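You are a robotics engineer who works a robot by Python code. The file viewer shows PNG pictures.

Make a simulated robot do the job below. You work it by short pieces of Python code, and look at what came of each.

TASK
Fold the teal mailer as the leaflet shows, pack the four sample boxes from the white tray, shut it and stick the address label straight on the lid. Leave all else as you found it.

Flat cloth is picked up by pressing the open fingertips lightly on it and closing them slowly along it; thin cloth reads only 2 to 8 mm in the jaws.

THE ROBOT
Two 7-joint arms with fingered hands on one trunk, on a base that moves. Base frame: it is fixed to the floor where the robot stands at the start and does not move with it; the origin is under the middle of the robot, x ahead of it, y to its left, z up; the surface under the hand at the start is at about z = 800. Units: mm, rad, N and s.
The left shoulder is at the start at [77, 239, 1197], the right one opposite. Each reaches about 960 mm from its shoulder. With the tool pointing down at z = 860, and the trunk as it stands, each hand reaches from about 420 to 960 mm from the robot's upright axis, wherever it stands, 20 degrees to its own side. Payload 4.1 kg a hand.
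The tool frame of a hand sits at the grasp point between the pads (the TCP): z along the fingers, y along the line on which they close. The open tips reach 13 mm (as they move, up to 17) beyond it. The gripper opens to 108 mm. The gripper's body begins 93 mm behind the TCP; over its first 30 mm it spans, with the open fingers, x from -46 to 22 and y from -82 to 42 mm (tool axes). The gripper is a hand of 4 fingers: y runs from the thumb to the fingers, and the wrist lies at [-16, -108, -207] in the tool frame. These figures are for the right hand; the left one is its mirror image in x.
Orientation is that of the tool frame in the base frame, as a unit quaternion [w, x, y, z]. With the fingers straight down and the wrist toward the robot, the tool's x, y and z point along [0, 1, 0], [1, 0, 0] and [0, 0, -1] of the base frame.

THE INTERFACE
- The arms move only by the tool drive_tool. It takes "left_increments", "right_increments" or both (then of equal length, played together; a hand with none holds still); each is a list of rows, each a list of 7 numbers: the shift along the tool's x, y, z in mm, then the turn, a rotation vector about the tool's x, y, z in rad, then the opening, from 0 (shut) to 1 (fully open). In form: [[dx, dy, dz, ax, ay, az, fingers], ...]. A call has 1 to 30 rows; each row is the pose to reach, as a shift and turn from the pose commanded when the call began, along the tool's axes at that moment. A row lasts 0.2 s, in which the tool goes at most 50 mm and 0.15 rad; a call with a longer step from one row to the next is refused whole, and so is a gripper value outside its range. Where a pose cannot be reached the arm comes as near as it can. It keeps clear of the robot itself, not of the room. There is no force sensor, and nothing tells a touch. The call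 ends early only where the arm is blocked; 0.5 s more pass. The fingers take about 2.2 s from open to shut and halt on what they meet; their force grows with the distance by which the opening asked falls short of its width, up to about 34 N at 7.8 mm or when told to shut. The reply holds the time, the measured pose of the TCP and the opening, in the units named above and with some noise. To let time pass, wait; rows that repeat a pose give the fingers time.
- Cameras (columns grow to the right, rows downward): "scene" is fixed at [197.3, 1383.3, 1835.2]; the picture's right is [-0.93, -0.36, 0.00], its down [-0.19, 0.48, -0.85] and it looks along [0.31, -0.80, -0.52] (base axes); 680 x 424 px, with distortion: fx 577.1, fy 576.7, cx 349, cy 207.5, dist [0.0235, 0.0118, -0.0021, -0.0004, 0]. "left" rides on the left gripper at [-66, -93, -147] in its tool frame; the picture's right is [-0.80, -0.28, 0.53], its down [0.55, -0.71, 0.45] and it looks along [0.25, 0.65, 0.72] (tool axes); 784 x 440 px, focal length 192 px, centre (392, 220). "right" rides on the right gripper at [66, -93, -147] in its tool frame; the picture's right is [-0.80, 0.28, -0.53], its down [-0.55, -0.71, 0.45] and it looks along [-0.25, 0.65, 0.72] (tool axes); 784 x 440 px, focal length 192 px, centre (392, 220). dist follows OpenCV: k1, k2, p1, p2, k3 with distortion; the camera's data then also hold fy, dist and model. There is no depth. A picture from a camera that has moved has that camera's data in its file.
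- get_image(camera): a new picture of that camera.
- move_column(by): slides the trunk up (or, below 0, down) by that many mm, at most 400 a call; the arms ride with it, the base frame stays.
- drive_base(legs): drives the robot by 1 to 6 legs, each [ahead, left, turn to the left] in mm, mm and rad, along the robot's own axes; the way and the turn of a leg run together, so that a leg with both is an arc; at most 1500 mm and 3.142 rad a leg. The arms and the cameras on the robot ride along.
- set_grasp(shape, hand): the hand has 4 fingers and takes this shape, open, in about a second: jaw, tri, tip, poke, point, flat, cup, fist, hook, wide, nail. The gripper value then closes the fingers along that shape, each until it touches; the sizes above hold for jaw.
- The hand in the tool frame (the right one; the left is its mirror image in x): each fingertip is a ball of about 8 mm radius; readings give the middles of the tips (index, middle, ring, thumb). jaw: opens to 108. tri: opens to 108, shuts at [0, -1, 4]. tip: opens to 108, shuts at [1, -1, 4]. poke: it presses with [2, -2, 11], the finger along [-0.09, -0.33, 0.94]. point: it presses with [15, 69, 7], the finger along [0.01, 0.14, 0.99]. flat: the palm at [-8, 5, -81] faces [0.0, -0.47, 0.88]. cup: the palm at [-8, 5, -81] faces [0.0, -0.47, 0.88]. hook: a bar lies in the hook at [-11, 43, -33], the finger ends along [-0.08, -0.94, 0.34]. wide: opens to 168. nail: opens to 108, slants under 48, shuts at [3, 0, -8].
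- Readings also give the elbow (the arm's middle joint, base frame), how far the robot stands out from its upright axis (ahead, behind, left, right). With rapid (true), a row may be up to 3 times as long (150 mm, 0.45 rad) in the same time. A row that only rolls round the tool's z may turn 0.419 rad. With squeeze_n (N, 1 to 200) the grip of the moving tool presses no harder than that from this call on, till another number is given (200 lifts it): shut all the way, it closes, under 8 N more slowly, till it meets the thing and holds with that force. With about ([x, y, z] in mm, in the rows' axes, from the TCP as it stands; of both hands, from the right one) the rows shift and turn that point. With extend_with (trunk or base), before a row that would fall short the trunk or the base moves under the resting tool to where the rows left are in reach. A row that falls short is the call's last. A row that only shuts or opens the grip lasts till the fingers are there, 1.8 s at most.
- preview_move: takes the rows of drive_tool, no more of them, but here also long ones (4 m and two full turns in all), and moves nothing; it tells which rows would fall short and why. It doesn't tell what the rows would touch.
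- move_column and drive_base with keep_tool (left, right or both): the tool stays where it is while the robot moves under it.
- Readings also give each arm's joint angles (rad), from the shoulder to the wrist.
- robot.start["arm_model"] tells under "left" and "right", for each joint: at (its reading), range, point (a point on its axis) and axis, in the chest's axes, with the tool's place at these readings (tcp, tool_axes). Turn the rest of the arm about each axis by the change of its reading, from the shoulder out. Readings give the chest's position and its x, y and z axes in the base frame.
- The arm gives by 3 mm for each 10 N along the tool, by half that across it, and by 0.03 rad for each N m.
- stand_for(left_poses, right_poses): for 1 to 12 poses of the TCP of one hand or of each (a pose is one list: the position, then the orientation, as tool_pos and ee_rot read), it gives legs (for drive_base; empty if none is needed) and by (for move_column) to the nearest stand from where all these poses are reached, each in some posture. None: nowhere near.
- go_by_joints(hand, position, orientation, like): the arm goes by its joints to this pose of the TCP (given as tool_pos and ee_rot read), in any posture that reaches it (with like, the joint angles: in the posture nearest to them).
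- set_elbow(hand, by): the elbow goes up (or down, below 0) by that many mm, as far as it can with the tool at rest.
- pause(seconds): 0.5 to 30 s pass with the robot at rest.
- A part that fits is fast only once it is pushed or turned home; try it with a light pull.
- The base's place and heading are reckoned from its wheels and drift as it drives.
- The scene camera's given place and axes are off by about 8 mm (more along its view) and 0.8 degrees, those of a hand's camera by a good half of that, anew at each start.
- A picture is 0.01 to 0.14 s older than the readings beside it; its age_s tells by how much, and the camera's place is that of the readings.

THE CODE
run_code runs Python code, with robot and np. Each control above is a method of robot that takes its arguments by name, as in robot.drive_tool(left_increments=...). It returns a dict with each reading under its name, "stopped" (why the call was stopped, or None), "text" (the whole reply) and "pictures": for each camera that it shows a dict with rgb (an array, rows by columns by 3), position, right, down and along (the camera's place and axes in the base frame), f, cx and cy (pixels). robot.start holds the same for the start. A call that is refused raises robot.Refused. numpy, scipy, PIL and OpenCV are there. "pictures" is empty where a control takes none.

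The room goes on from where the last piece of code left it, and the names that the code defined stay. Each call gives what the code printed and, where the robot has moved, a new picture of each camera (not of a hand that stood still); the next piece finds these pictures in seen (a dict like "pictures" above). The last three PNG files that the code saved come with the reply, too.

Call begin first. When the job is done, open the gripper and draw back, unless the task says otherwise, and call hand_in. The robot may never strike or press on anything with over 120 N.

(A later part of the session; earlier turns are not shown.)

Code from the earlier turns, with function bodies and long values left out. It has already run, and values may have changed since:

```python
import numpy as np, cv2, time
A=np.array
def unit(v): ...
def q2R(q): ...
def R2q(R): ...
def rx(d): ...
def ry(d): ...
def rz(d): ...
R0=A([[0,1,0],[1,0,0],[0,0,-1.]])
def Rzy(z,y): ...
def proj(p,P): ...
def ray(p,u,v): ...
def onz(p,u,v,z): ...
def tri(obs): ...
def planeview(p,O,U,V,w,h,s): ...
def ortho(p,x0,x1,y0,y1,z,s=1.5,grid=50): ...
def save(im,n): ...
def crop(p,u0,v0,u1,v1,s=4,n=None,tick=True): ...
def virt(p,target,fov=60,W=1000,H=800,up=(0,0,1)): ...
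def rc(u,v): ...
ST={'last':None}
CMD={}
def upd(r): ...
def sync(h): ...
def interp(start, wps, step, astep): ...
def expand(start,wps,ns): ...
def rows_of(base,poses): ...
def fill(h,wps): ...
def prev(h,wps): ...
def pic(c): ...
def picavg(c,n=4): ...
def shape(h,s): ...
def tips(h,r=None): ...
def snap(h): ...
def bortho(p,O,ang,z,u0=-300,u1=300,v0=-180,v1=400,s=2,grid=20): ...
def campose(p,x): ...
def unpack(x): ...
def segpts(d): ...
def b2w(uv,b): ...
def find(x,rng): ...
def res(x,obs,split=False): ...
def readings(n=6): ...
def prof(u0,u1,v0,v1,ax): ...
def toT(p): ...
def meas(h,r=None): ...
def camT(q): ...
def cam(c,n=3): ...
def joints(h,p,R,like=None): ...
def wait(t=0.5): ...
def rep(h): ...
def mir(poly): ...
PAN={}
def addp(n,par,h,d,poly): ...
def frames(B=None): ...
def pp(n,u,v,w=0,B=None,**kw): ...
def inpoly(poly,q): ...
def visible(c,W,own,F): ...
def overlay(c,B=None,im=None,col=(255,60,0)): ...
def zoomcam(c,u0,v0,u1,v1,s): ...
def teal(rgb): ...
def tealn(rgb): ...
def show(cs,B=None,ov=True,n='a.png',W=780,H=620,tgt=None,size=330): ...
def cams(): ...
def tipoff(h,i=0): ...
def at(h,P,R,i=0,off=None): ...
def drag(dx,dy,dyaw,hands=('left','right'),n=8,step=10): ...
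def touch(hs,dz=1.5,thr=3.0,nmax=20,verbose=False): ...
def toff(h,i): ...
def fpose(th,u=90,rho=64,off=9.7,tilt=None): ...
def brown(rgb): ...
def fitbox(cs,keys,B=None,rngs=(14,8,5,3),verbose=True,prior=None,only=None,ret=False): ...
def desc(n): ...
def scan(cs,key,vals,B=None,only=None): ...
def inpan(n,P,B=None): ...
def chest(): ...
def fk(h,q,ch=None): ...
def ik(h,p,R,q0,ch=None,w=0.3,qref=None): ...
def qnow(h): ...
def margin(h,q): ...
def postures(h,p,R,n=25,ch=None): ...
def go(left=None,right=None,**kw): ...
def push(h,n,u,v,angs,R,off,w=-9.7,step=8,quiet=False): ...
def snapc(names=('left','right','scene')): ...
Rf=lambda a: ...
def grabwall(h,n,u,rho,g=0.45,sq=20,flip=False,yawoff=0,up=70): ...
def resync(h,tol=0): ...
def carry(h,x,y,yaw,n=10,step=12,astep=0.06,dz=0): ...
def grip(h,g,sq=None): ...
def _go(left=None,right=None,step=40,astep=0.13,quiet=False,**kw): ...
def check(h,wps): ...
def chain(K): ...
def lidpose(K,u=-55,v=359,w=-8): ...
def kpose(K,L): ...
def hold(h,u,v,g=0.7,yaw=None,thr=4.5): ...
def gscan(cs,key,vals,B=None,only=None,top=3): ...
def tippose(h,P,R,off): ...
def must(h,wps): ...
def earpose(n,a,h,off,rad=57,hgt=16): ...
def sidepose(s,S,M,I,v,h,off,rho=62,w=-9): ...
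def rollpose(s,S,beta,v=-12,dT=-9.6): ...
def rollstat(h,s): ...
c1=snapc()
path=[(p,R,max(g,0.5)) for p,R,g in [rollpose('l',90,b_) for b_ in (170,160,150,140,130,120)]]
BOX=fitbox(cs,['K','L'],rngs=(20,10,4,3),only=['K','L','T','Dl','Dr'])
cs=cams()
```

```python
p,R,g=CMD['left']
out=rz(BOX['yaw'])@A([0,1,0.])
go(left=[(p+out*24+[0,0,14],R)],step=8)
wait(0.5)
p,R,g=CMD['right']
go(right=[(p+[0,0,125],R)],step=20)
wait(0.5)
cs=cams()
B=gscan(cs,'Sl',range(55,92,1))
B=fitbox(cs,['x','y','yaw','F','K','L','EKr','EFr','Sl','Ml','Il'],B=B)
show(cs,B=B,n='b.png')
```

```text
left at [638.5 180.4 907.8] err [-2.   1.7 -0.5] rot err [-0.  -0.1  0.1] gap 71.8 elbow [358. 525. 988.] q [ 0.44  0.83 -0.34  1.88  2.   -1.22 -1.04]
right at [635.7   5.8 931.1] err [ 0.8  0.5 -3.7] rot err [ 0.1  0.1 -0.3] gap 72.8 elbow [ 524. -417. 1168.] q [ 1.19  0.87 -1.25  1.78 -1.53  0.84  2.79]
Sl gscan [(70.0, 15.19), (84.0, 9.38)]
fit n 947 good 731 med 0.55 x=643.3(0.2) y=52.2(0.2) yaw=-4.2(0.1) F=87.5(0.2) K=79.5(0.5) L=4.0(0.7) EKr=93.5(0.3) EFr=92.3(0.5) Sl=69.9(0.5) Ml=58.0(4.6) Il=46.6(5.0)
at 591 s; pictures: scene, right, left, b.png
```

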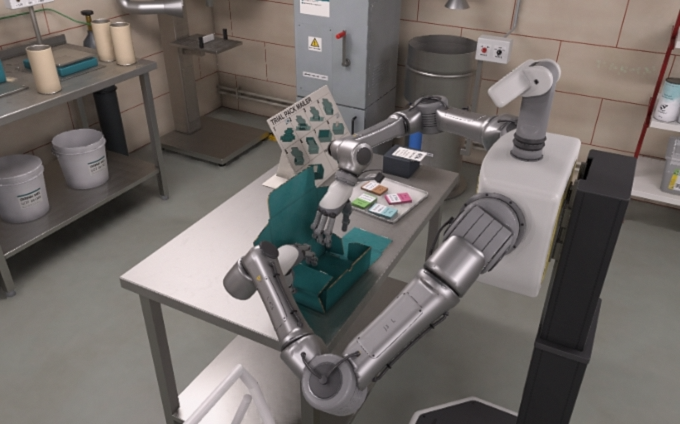

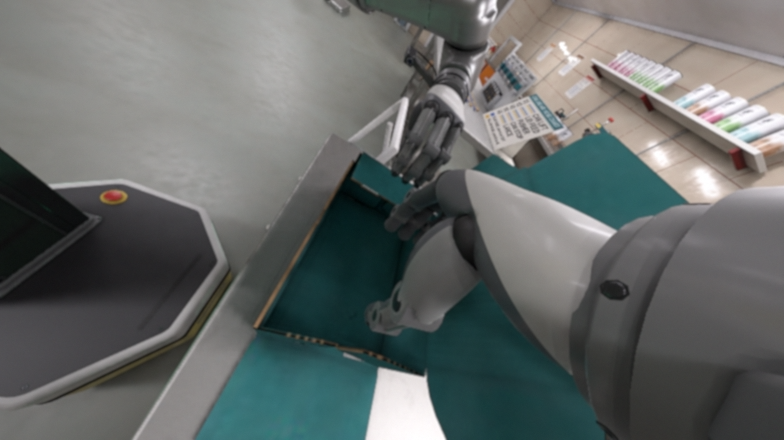

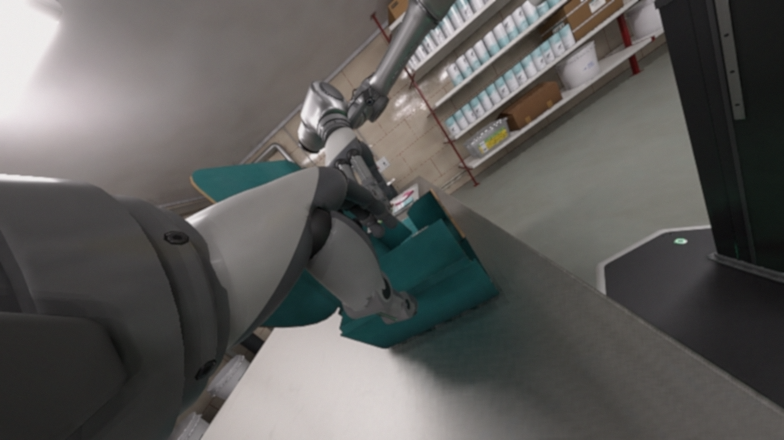

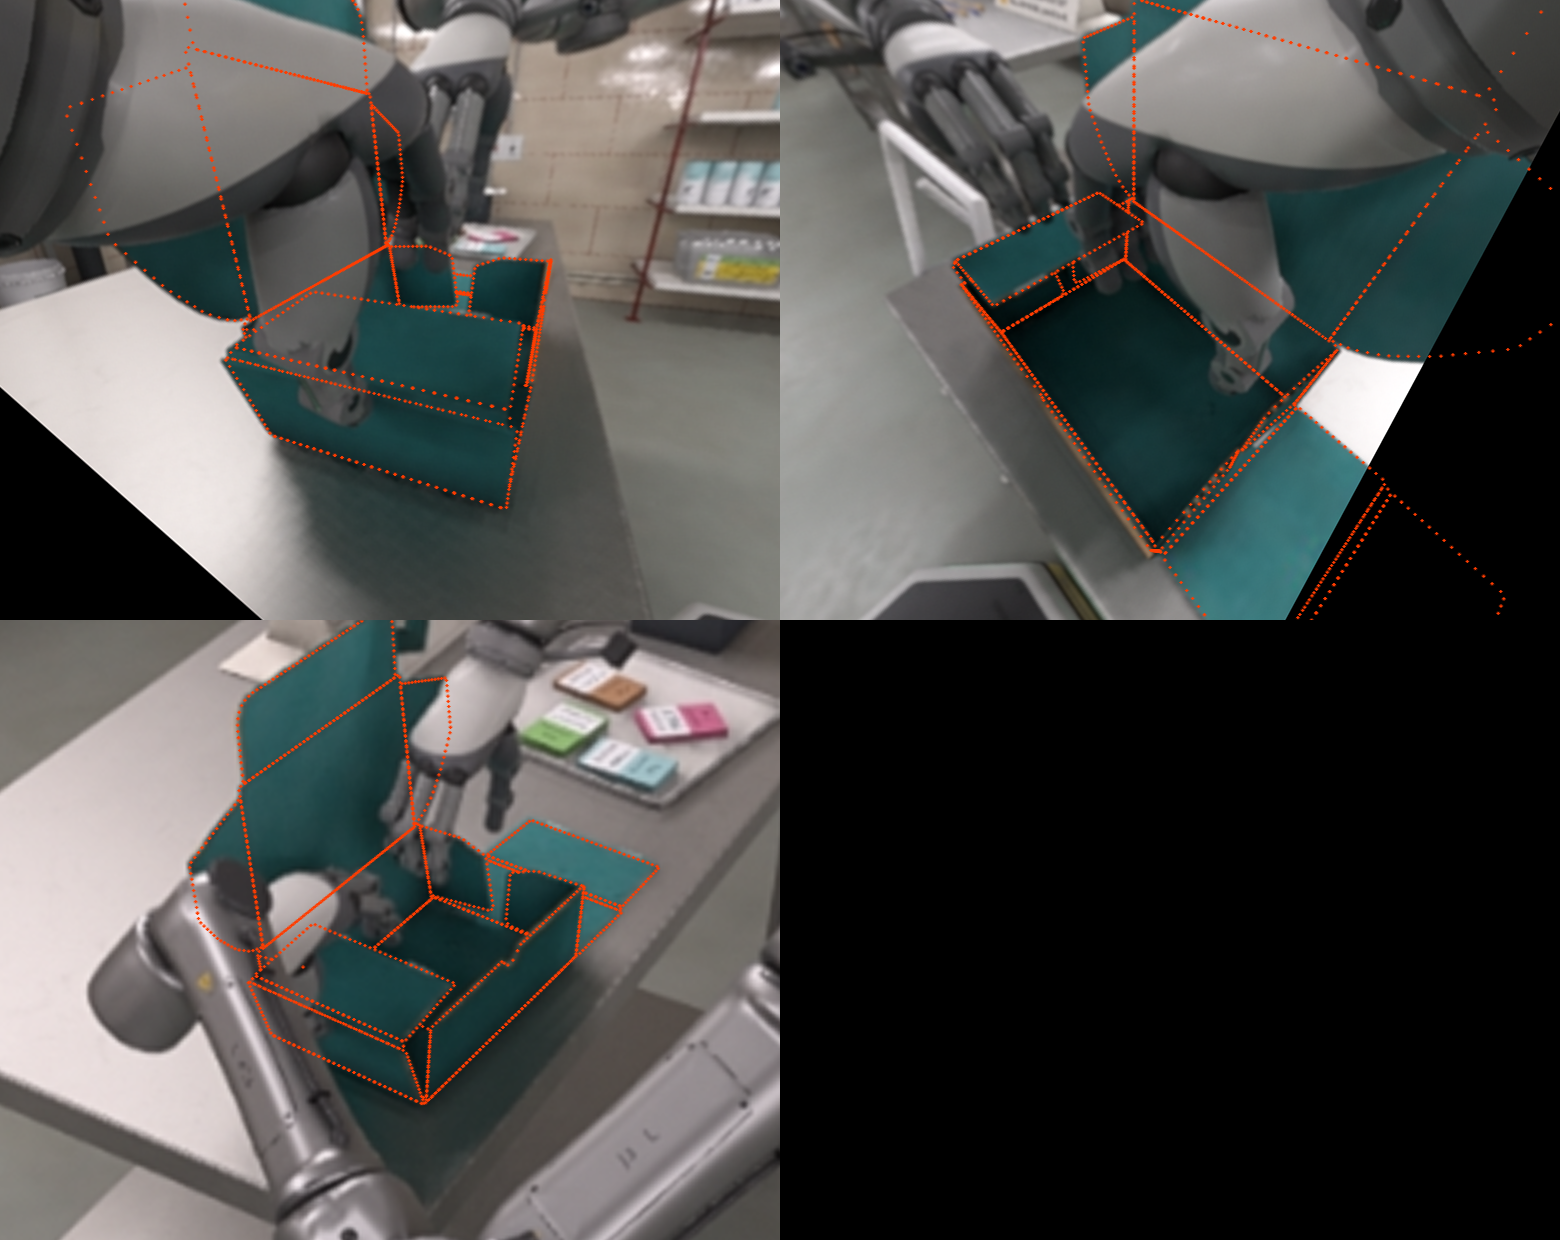

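```python
BOX.update(B); BOX.update(Ml=52,Il=52)
def Rtilt(a): return rz(BOX['yaw'])@ry(-a)@rz(-BOX['yaw'])
P=pp('EKr',117+50,75.8+42); R=Rtilt(6)@rz(BOX['yaw']+86.5)@R0
print(P)
up=-R[:,2]
wps=[(P+up*75,R,0.4),(P,R,0.4)]
must('right',wps)
go(right=wps[:1],quiet=True); wait(0.6)
go(right=wps[1:],step=12)
cs=snapc(); show(cs,n='b.png',ov=False)
```

```text
[669.19 -63.95 852.18]
right at [667.8 -63.  850.2] err [-1.3  0.9 -2. ] rot err [ 0.1  0.3 -0.3] gap 42.4 elbow [ 485. -456. 1127.] q [ 1.02  0.95 -1.27  1.69 -1.52  0.71  2.46]
at 595 s; pictures: scene, right, b.png
```

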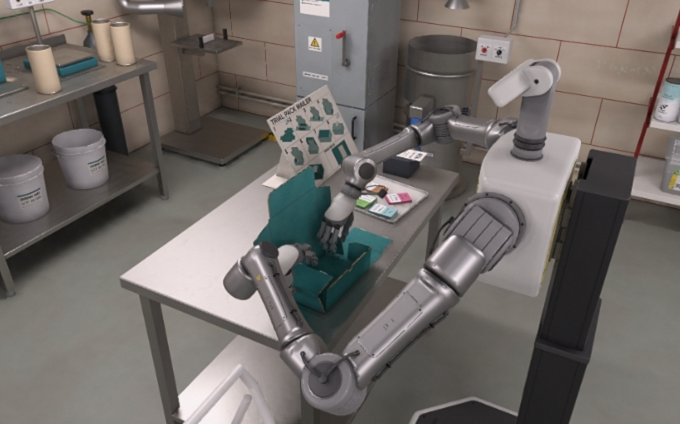

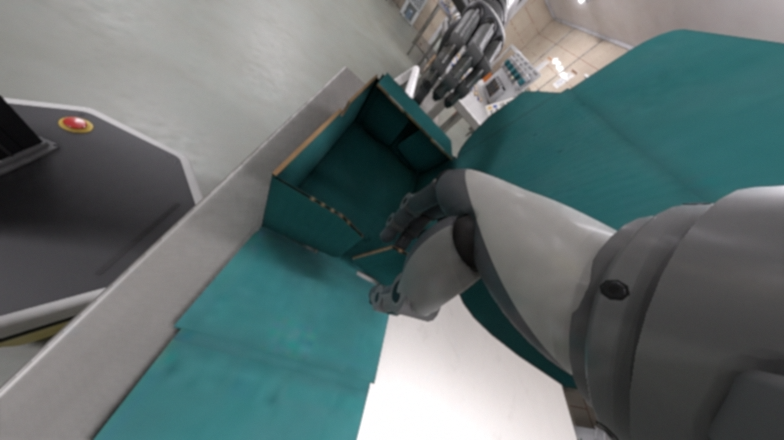

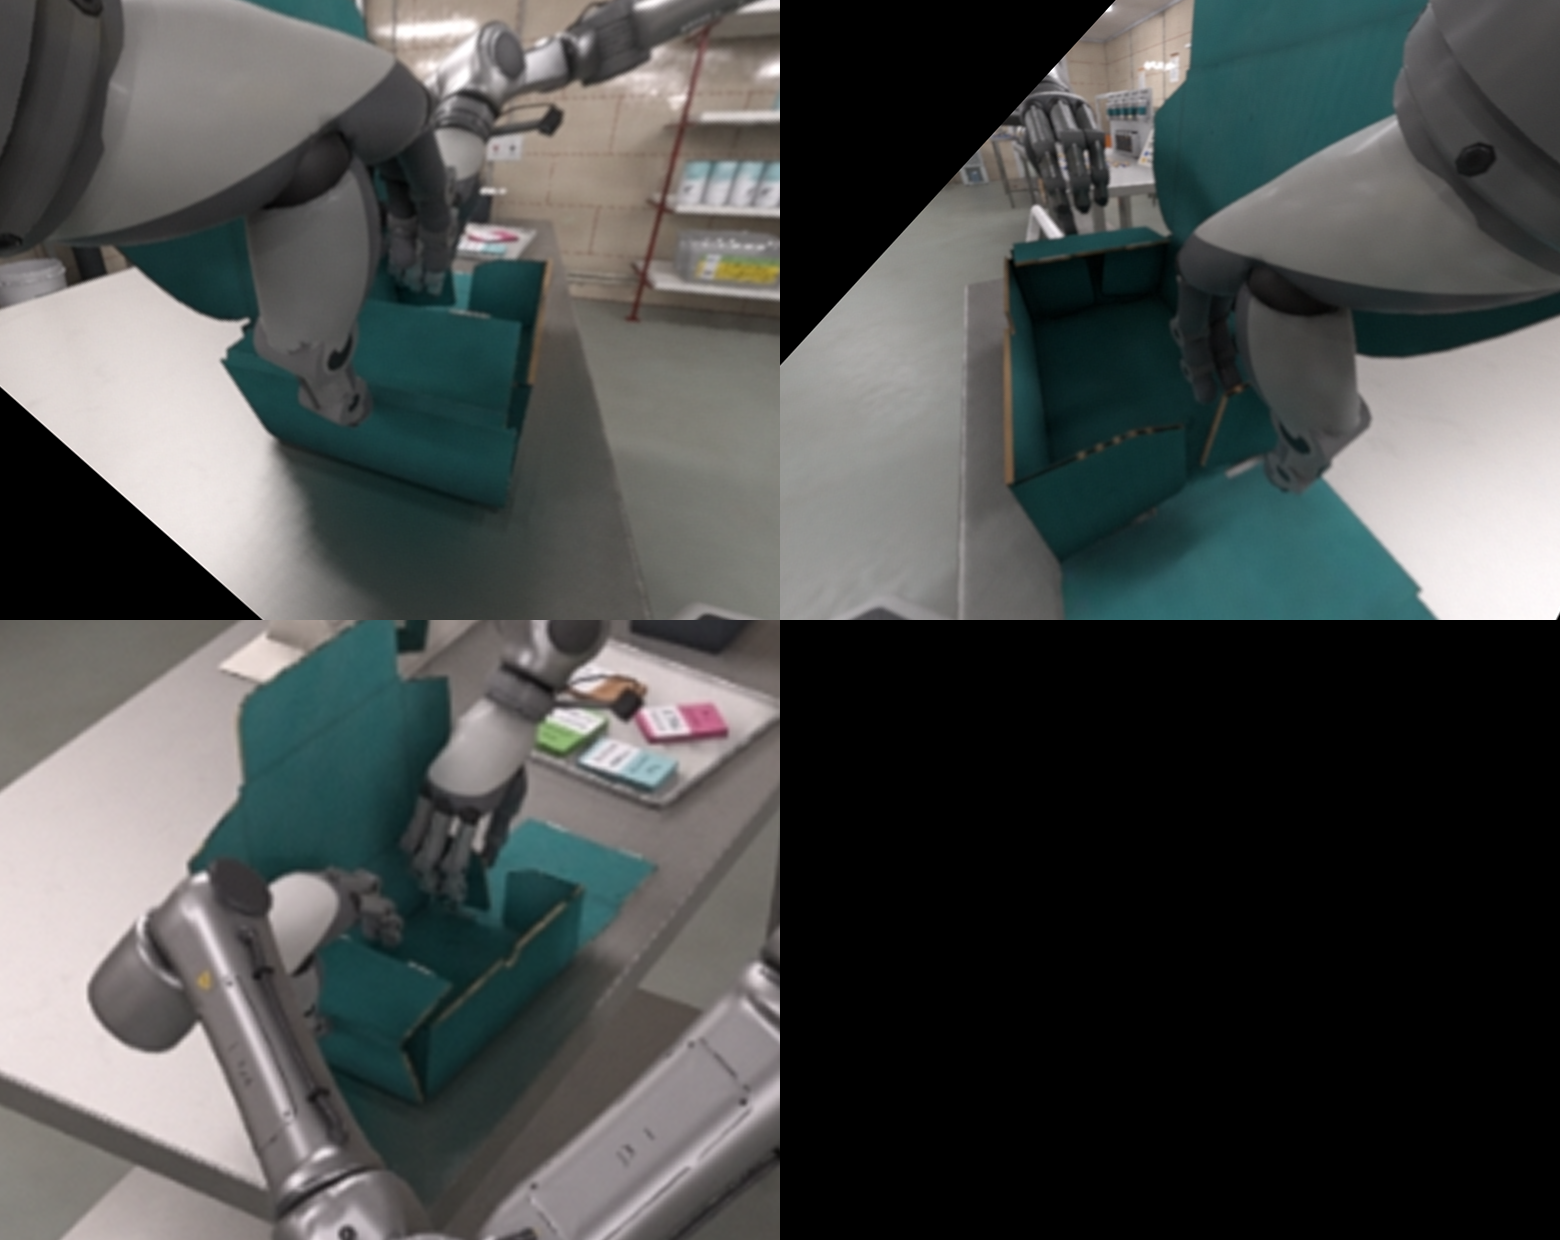

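```python
grip('right',0.0,20)
resync('right')
def turnK(h,da,n=4):
    c=pp('B',0,75.8); p,R,g=CMD[h]
    return go(**{h:[(c+Rtilt(da*t)@(p-c),Rtilt(da*t)@R) for t in np.linspace(0,1,n+1)[1:]]},step=5,astep=0.04)
turnK('right',11)
wait(0.5)
cs=cams()
B=gscan(cs,'K',range(76,98),B=BOX)
B=fitbox(cs,['x','y','yaw','F','K','L','EKr','EFr','Sl'],B=B)
show(cs,B=B,n='b.png')
```

```text
right gap 0.1 [[9.6, 4.2, 5.8], [-9.9, 5.0, 3.8], [-28.1, 5.3, 1.5], [1.2, -9.5, 3.3]]
right at [660.5 -61.5 841.6] err [ 2.   2.6 -0.5] rot err [-0.3  0.3  0. ] gap 0.1 elbow [ 477. -465. 1129.] q [ 1.    0.97 -1.28  1.83 -1.87  0.62  2.69]
K gscan [(89.0, 24.52)]
fit n 977 good 706 med 0.61 x=648.4(0.2) y=48.6(0.2) yaw=-6.3(0.0) F=86.9(0.1) K=88.3(0.4) L=6.8(0.5) EKr=98.3(1.0) EFr=89.3(1.5) Sl=70.4(0.3)
at 601 s; pictures: scene, right, b.png
```

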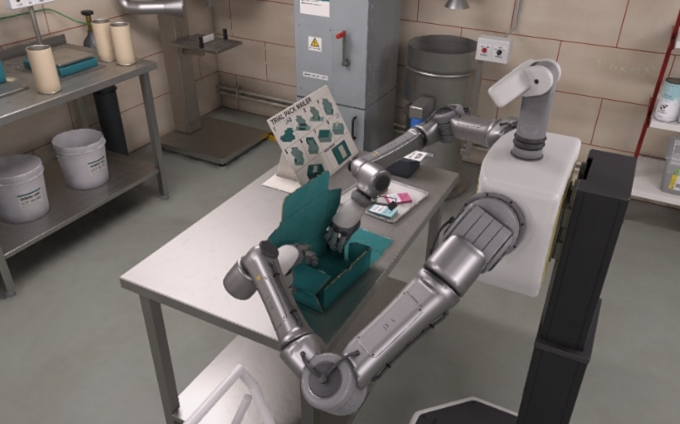

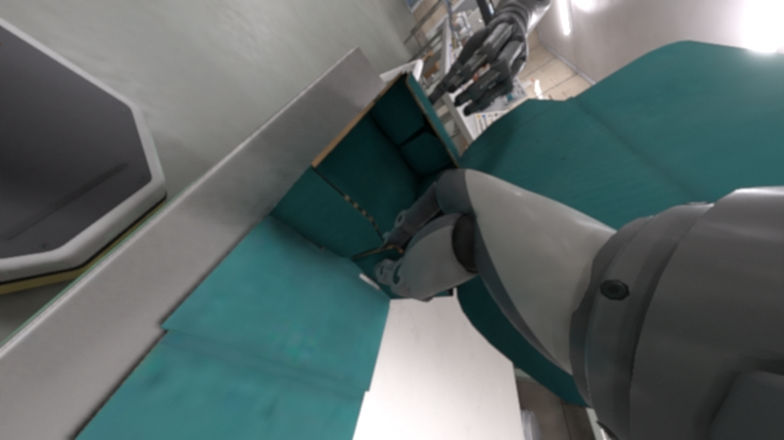

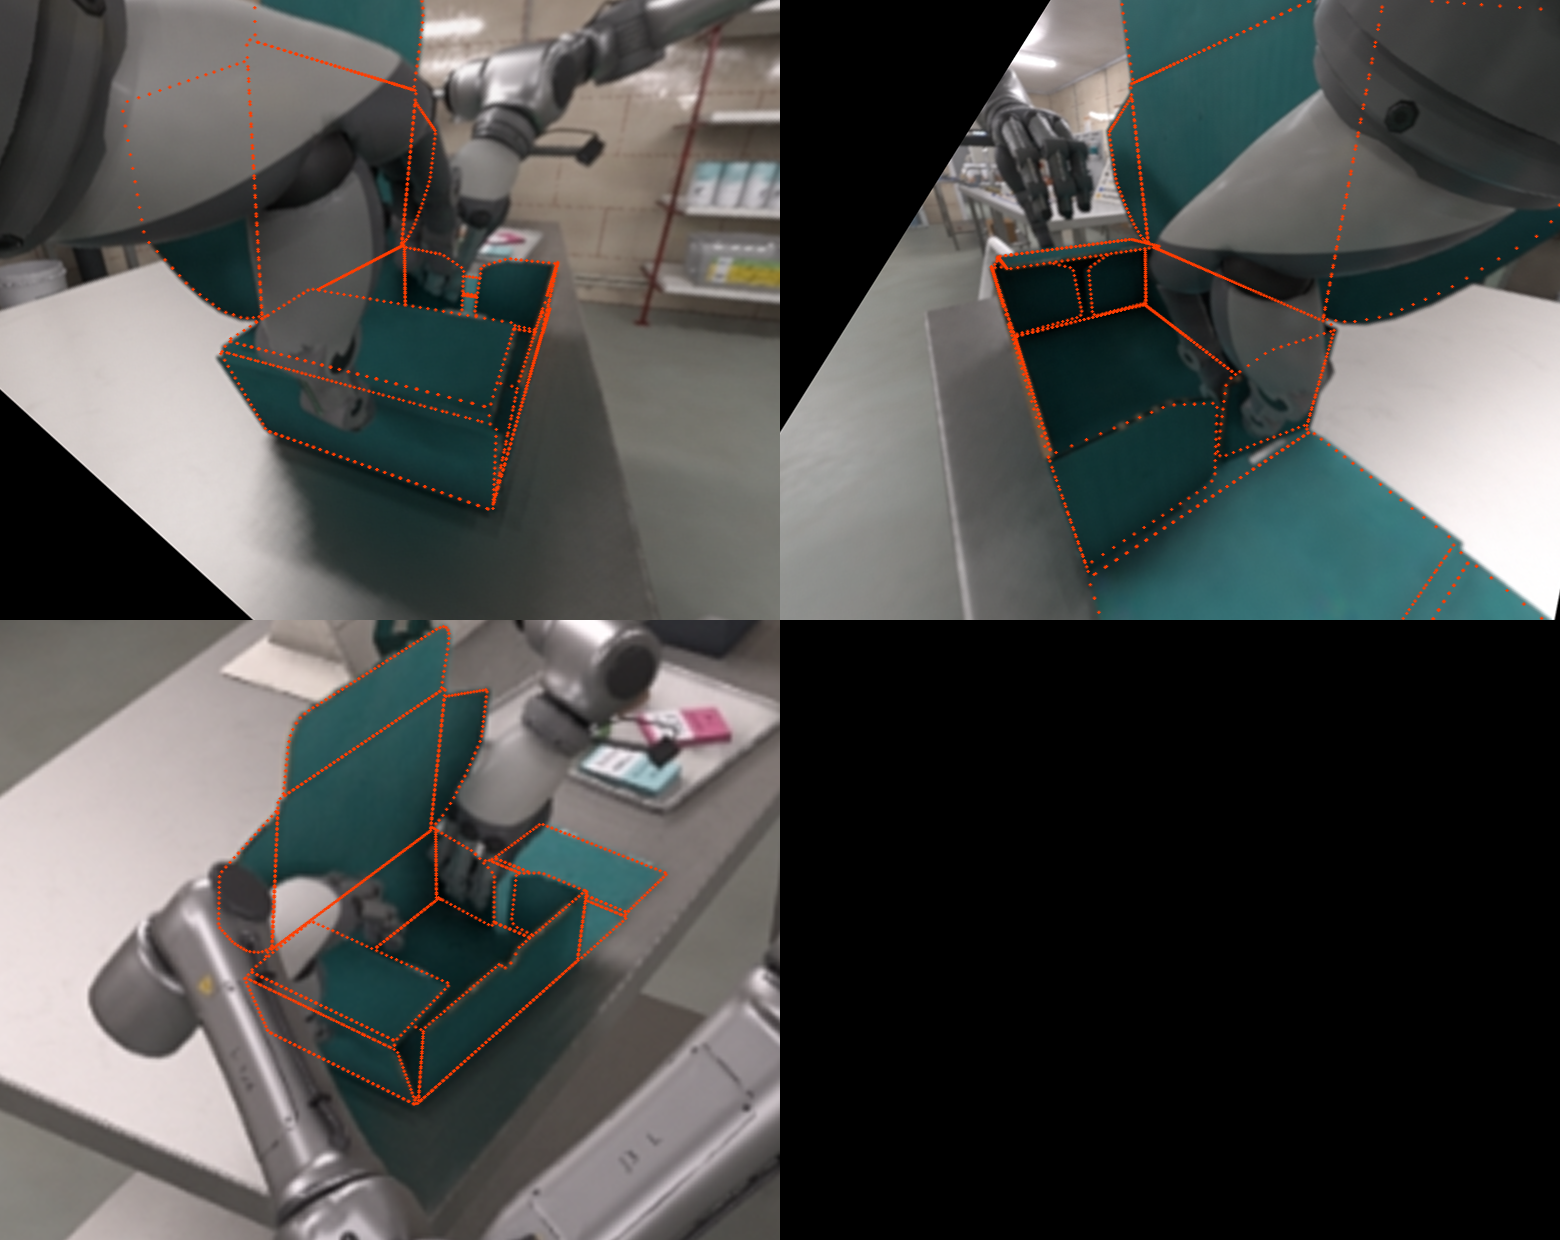

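```python
BOX.update(B)
turnK('right',2,2)
p,R,g=CMD['right']; go(right=[(p-[0,0,2.5],R)])
V=-5
wp=[rollpose('l',90,70,v=V)]
must('left',wp)
go(left=wp,step=5)
wait(0.5)
rollstat('left','l')
cs=cams()
B=gscan(cs,'Sl',range(76,98),B=BOX)
B=fitbox(cs,['x','y','yaw','F','K','L','EKr','EKl','EFl','Sl','Il'],B=B)
show(cs,B=B,n='b.png')
```

```text
right at [658.6 -63.7 839.7] err [ 1.4  0.2 -0.5] rot err [-0.1  0.2  0. ] gap 0.1 elbow [ 474. -467. 1127.] q [ 0.99  0.98 -1.27  1.86 -1.95  0.62  2.74]
right at [658.8 -62.8 837.7] err [ 1.6  1.2 -0. ] rot err [-0.1  0.1  0. ] gap 0.1 elbow [ 475. -464. 1127.] q [ 0.99  0.97 -1.27  1.86 -1.96  0.62  2.74]
left at [653.7 152.8 892.4] err [-1.   1.6 -1.9] rot err [0.2 0.4 0.1] gap 73.6 elbow [382. 501. 983.] q [ 0.5   0.76 -0.41  1.81  1.97 -1.23 -1.06]
d,w of tips [(np.float64(54.2), np.float64(110.4)), (np.float64(55.3), np.float64(110.1)), (np.float64(53.2), np.float64(113.3)), (np.float64(-19.6), np.float64(64.9))] gap 72.1 asked 72.4
Sl gscan [(81.0, 16.23), (92.0, 9.24)]
fit n 900 good 671 med 0.65 x=647.5(0.2) y=44.8(0.2) yaw=-6.8(0.1) F=87.6(0.2) K=87.6(0.4) L=8.1(0.6) EKr=103.5(1.3) EKl=93.6(15.2) EFl=28.0(1.7) Sl=78.7(0.4) Il=135.2(0.4)
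at 605 s; pictures: scene, left, b.png
```

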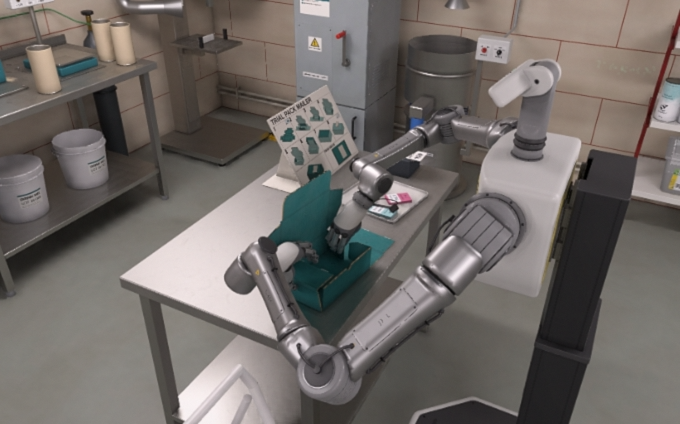

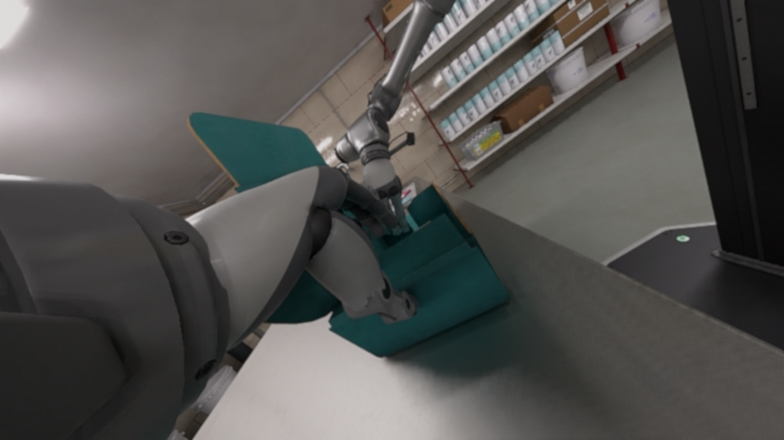

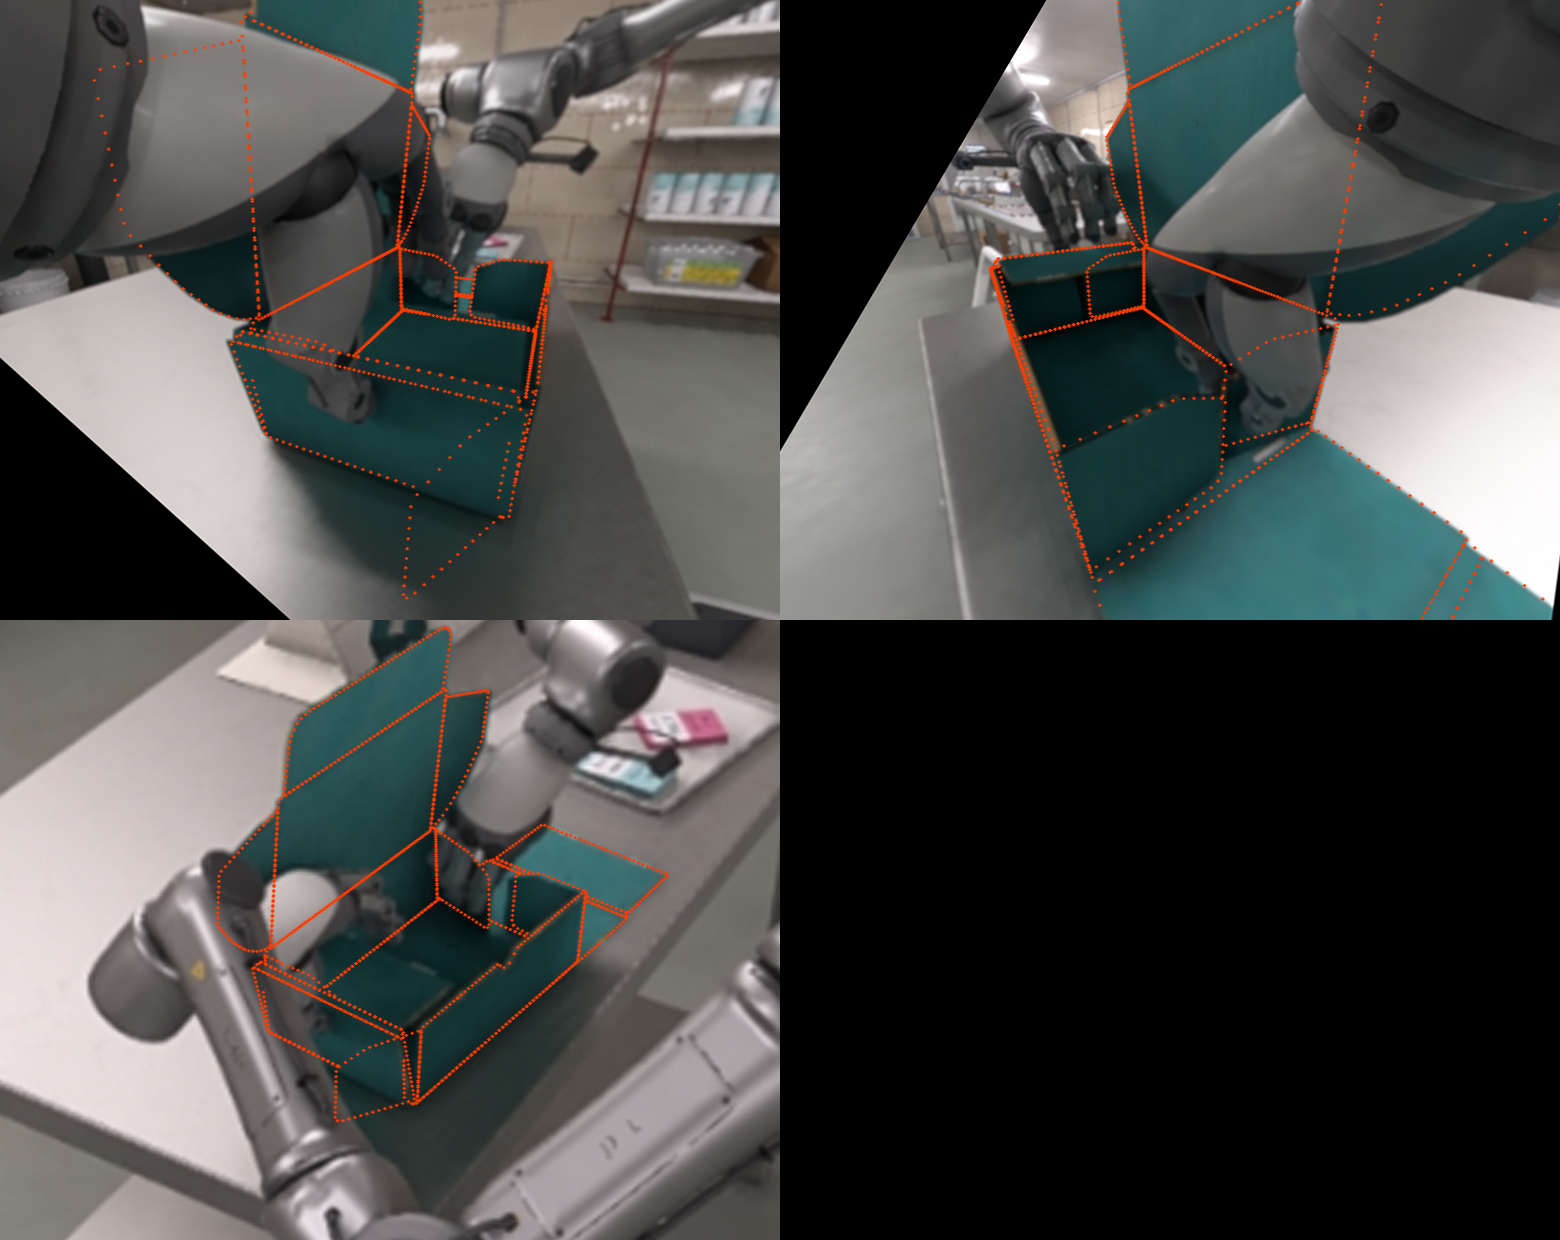

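```python
for k in ['x','y','yaw','F','K','L','EKr']: BOX[k]=B[k]
def roll(h,s,betas,v=-5,S=90,lim=5.5,dT=-9.6):
    for b in betas:
        go(**{h:[rollpose(s,S,b,v=v,dT=dT)]},step=5,astep=0.05,quiet=True)
        e=meas(h)[0]-CMD[h][0]; T_=inpan('B',tips(h)); sg=1 if s=='r' else -1
        print(b,'err',e.round(1),'d,w',[(float(round(120.2-sg*t[0],1)),float(round(t[2],1))) for t in T_[[1,3]]],'gap',ST['last'][h+'_finger_gap'],'asked',round(108*CMD[h][2],1))
        if np.linalg.norm(e+[0,0,1])>lim: print('STOP'); return False
    return True
roll('left','l',[80,90,100,110,118,124,130,136,142])
cs=cams(); 
B=fitbox(cs,['x','y','yaw','F','K','L','Sl'],B=dict(BOX,Sl=90,Ml=70,Il=70))
show(cs,B=B,n='b.png'); show(cs,B=B,n='a.png',ov=False)
```

```text
80 err [-1.3  2.3 -1.2] d,w [(59.5, 100.7), (-14.5, 55.4)] gap 70.8 asked 72.4
90 err [-2.6  3.5  0. ] d,w [(61.4, 91.3), (-14.8, 45.3)] gap 73.7 asked 72.4
100 err [-2.8  1.9 -1.1] d,w [(62.2, 80.5), (-13.1, 43.8)] gap 66.9 asked 67.0
110 err [-2.6  0.8 -2.8] d,w [(54.3, 65.7), (-5.1, 44.0)] gap 46.8 asked 61.2
118 err [-2.2  1.5  0.2] d,w [(57.3, 64.9), (-10.8, 43.0)] gap 56.7 asked 56.2
124 err [-1.5  0.4 -0.3] d,w [(55.5, 57.8), (-8.9, 42.5)] gap 51.9 asked 52.4
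130 err [-2.3  0.9 -1.2] d,w [(51.5, 52.5), (-8.5, 40.4)] gap 46.8 asked 48.4
136 err [-1.6  0.3 -1.4] d,w [(48.3, 48.0), (-8.4, 39.2)] gap 43.5 asked 44.3
142 err [-3.6 -0.3  0.2] d,w [(42.6, 46.3), (-5.8, 40.0)] gap 37.0 asked 40.0
fit n 816 good 624 med 0.56 x=643.6(0.2) y=45.3(0.2) yaw=-5.3(0.0) F=87.6(0.1) K=88.7(0.3) L=5.8(0.5) Sl=90.3(0.6)
at 615 s; pictures: scene, left, b.png, a.png
```

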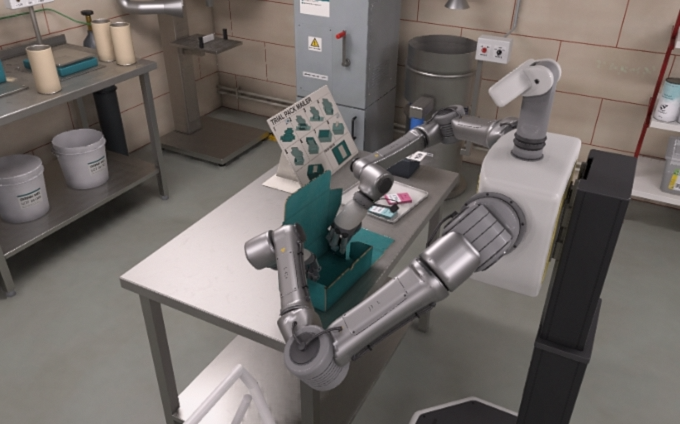

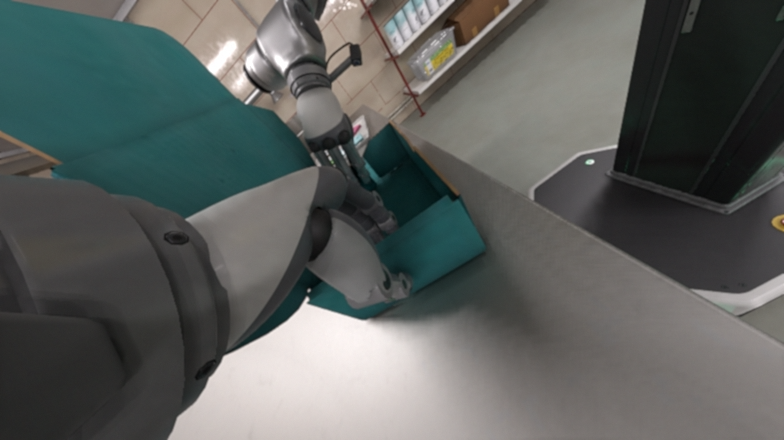

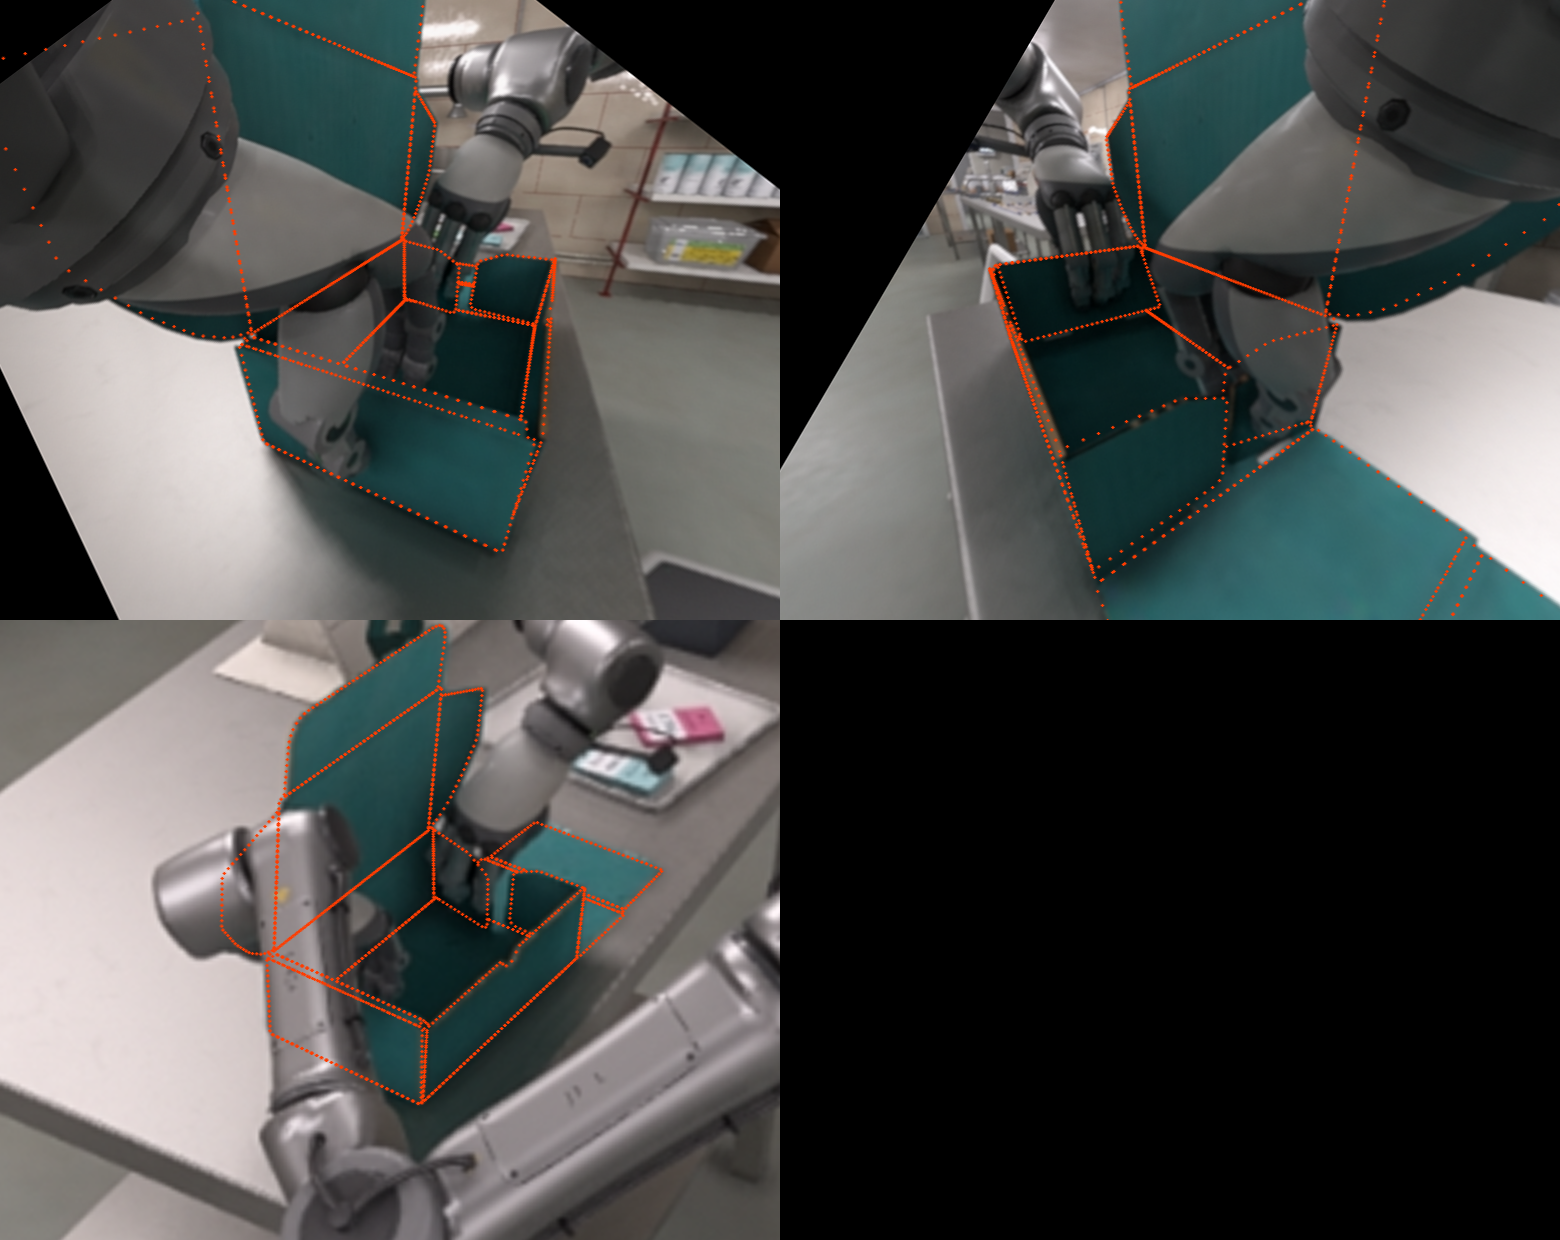

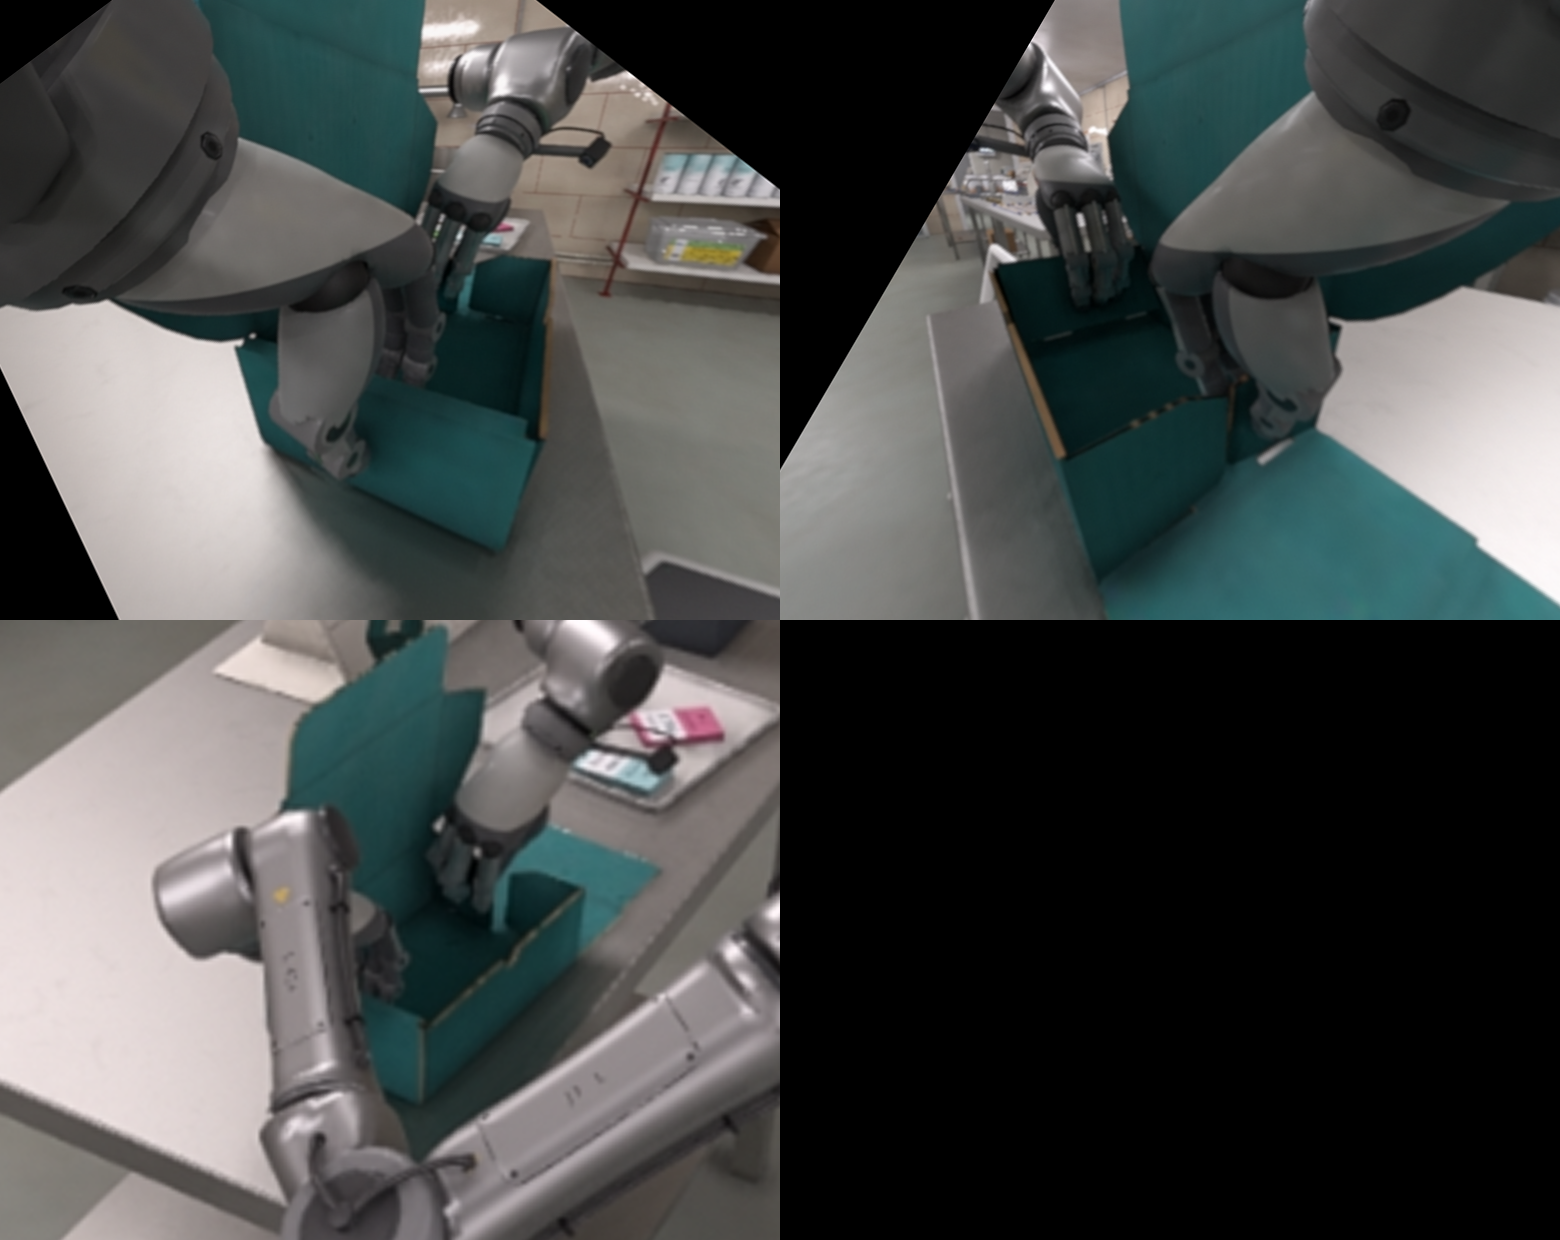

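```python
for k in ['x','y','yaw','F','K','L']: BOX[k]=B[k]
V=inpan('B',CMD['left'][0])[0,1]; print(V)
ok=roll('left','l',[148,154,160,165,170,174,177,180],v=V)
cs=cams(); 
B=fitbox(cs,['x','y','yaw','F','K','L','Sl'],B=dict(BOX,Sl=90,Ml=90,Il=90))
show(cs,B=B,n='b.png'); show(cs,B=B,n='a.png',ov=False)
```

```text
1.5695134209276558
148 err [-2.   0.6 -0.8] d,w [(39.1, 40.9), (-7.2, 38.5)] gap 33.1 asked 35.5
154 err [-3.7  0.6 -1. ] d,w [(34.3, 38.2), (-8.5, 36.3)] gap 29.1 asked 30.9
160 err [-2.6  1.4 -0.4] d,w [(30.5, 36.9), (-7.5, 36.4)] gap 25.1 asked 26.2
165 err [-3.2  1.6 -1.3] d,w [(24.7, 35.0), (-7.1, 36.1)] gap 24.0 asked 22.3
170 err [-3.8  1.9  0.1] d,w [(19.2, 35.6), (-6.6, 35.5)] gap 17.3 asked 18.3
174 err [-3.5  0.7  0.6] d,w [(18.7, 35.4), (-8.0, 35.9)] gap 15.8 asked 15.2
177 err [-2.3  0.6 -0.4] d,w [(17.0, 33.2), (-8.4, 35.3)] gap 13.7 asked 12.8
180 err [-2.3  0.9 -1.6] d,w [(14.2, 32.4), (-6.9, 32.7)] gap 12.1 asked 10.5
fit n 801 good 496 med 0.85 x=645.6(0.3) y=47.0(0.2) yaw=-5.8(0.1) F=85.5(0.2) K=89.7(0.3) L=5.3(0.5) Sl=96.7(0.5)
at 621 s; pictures: scene, left, b.png, a.png
```

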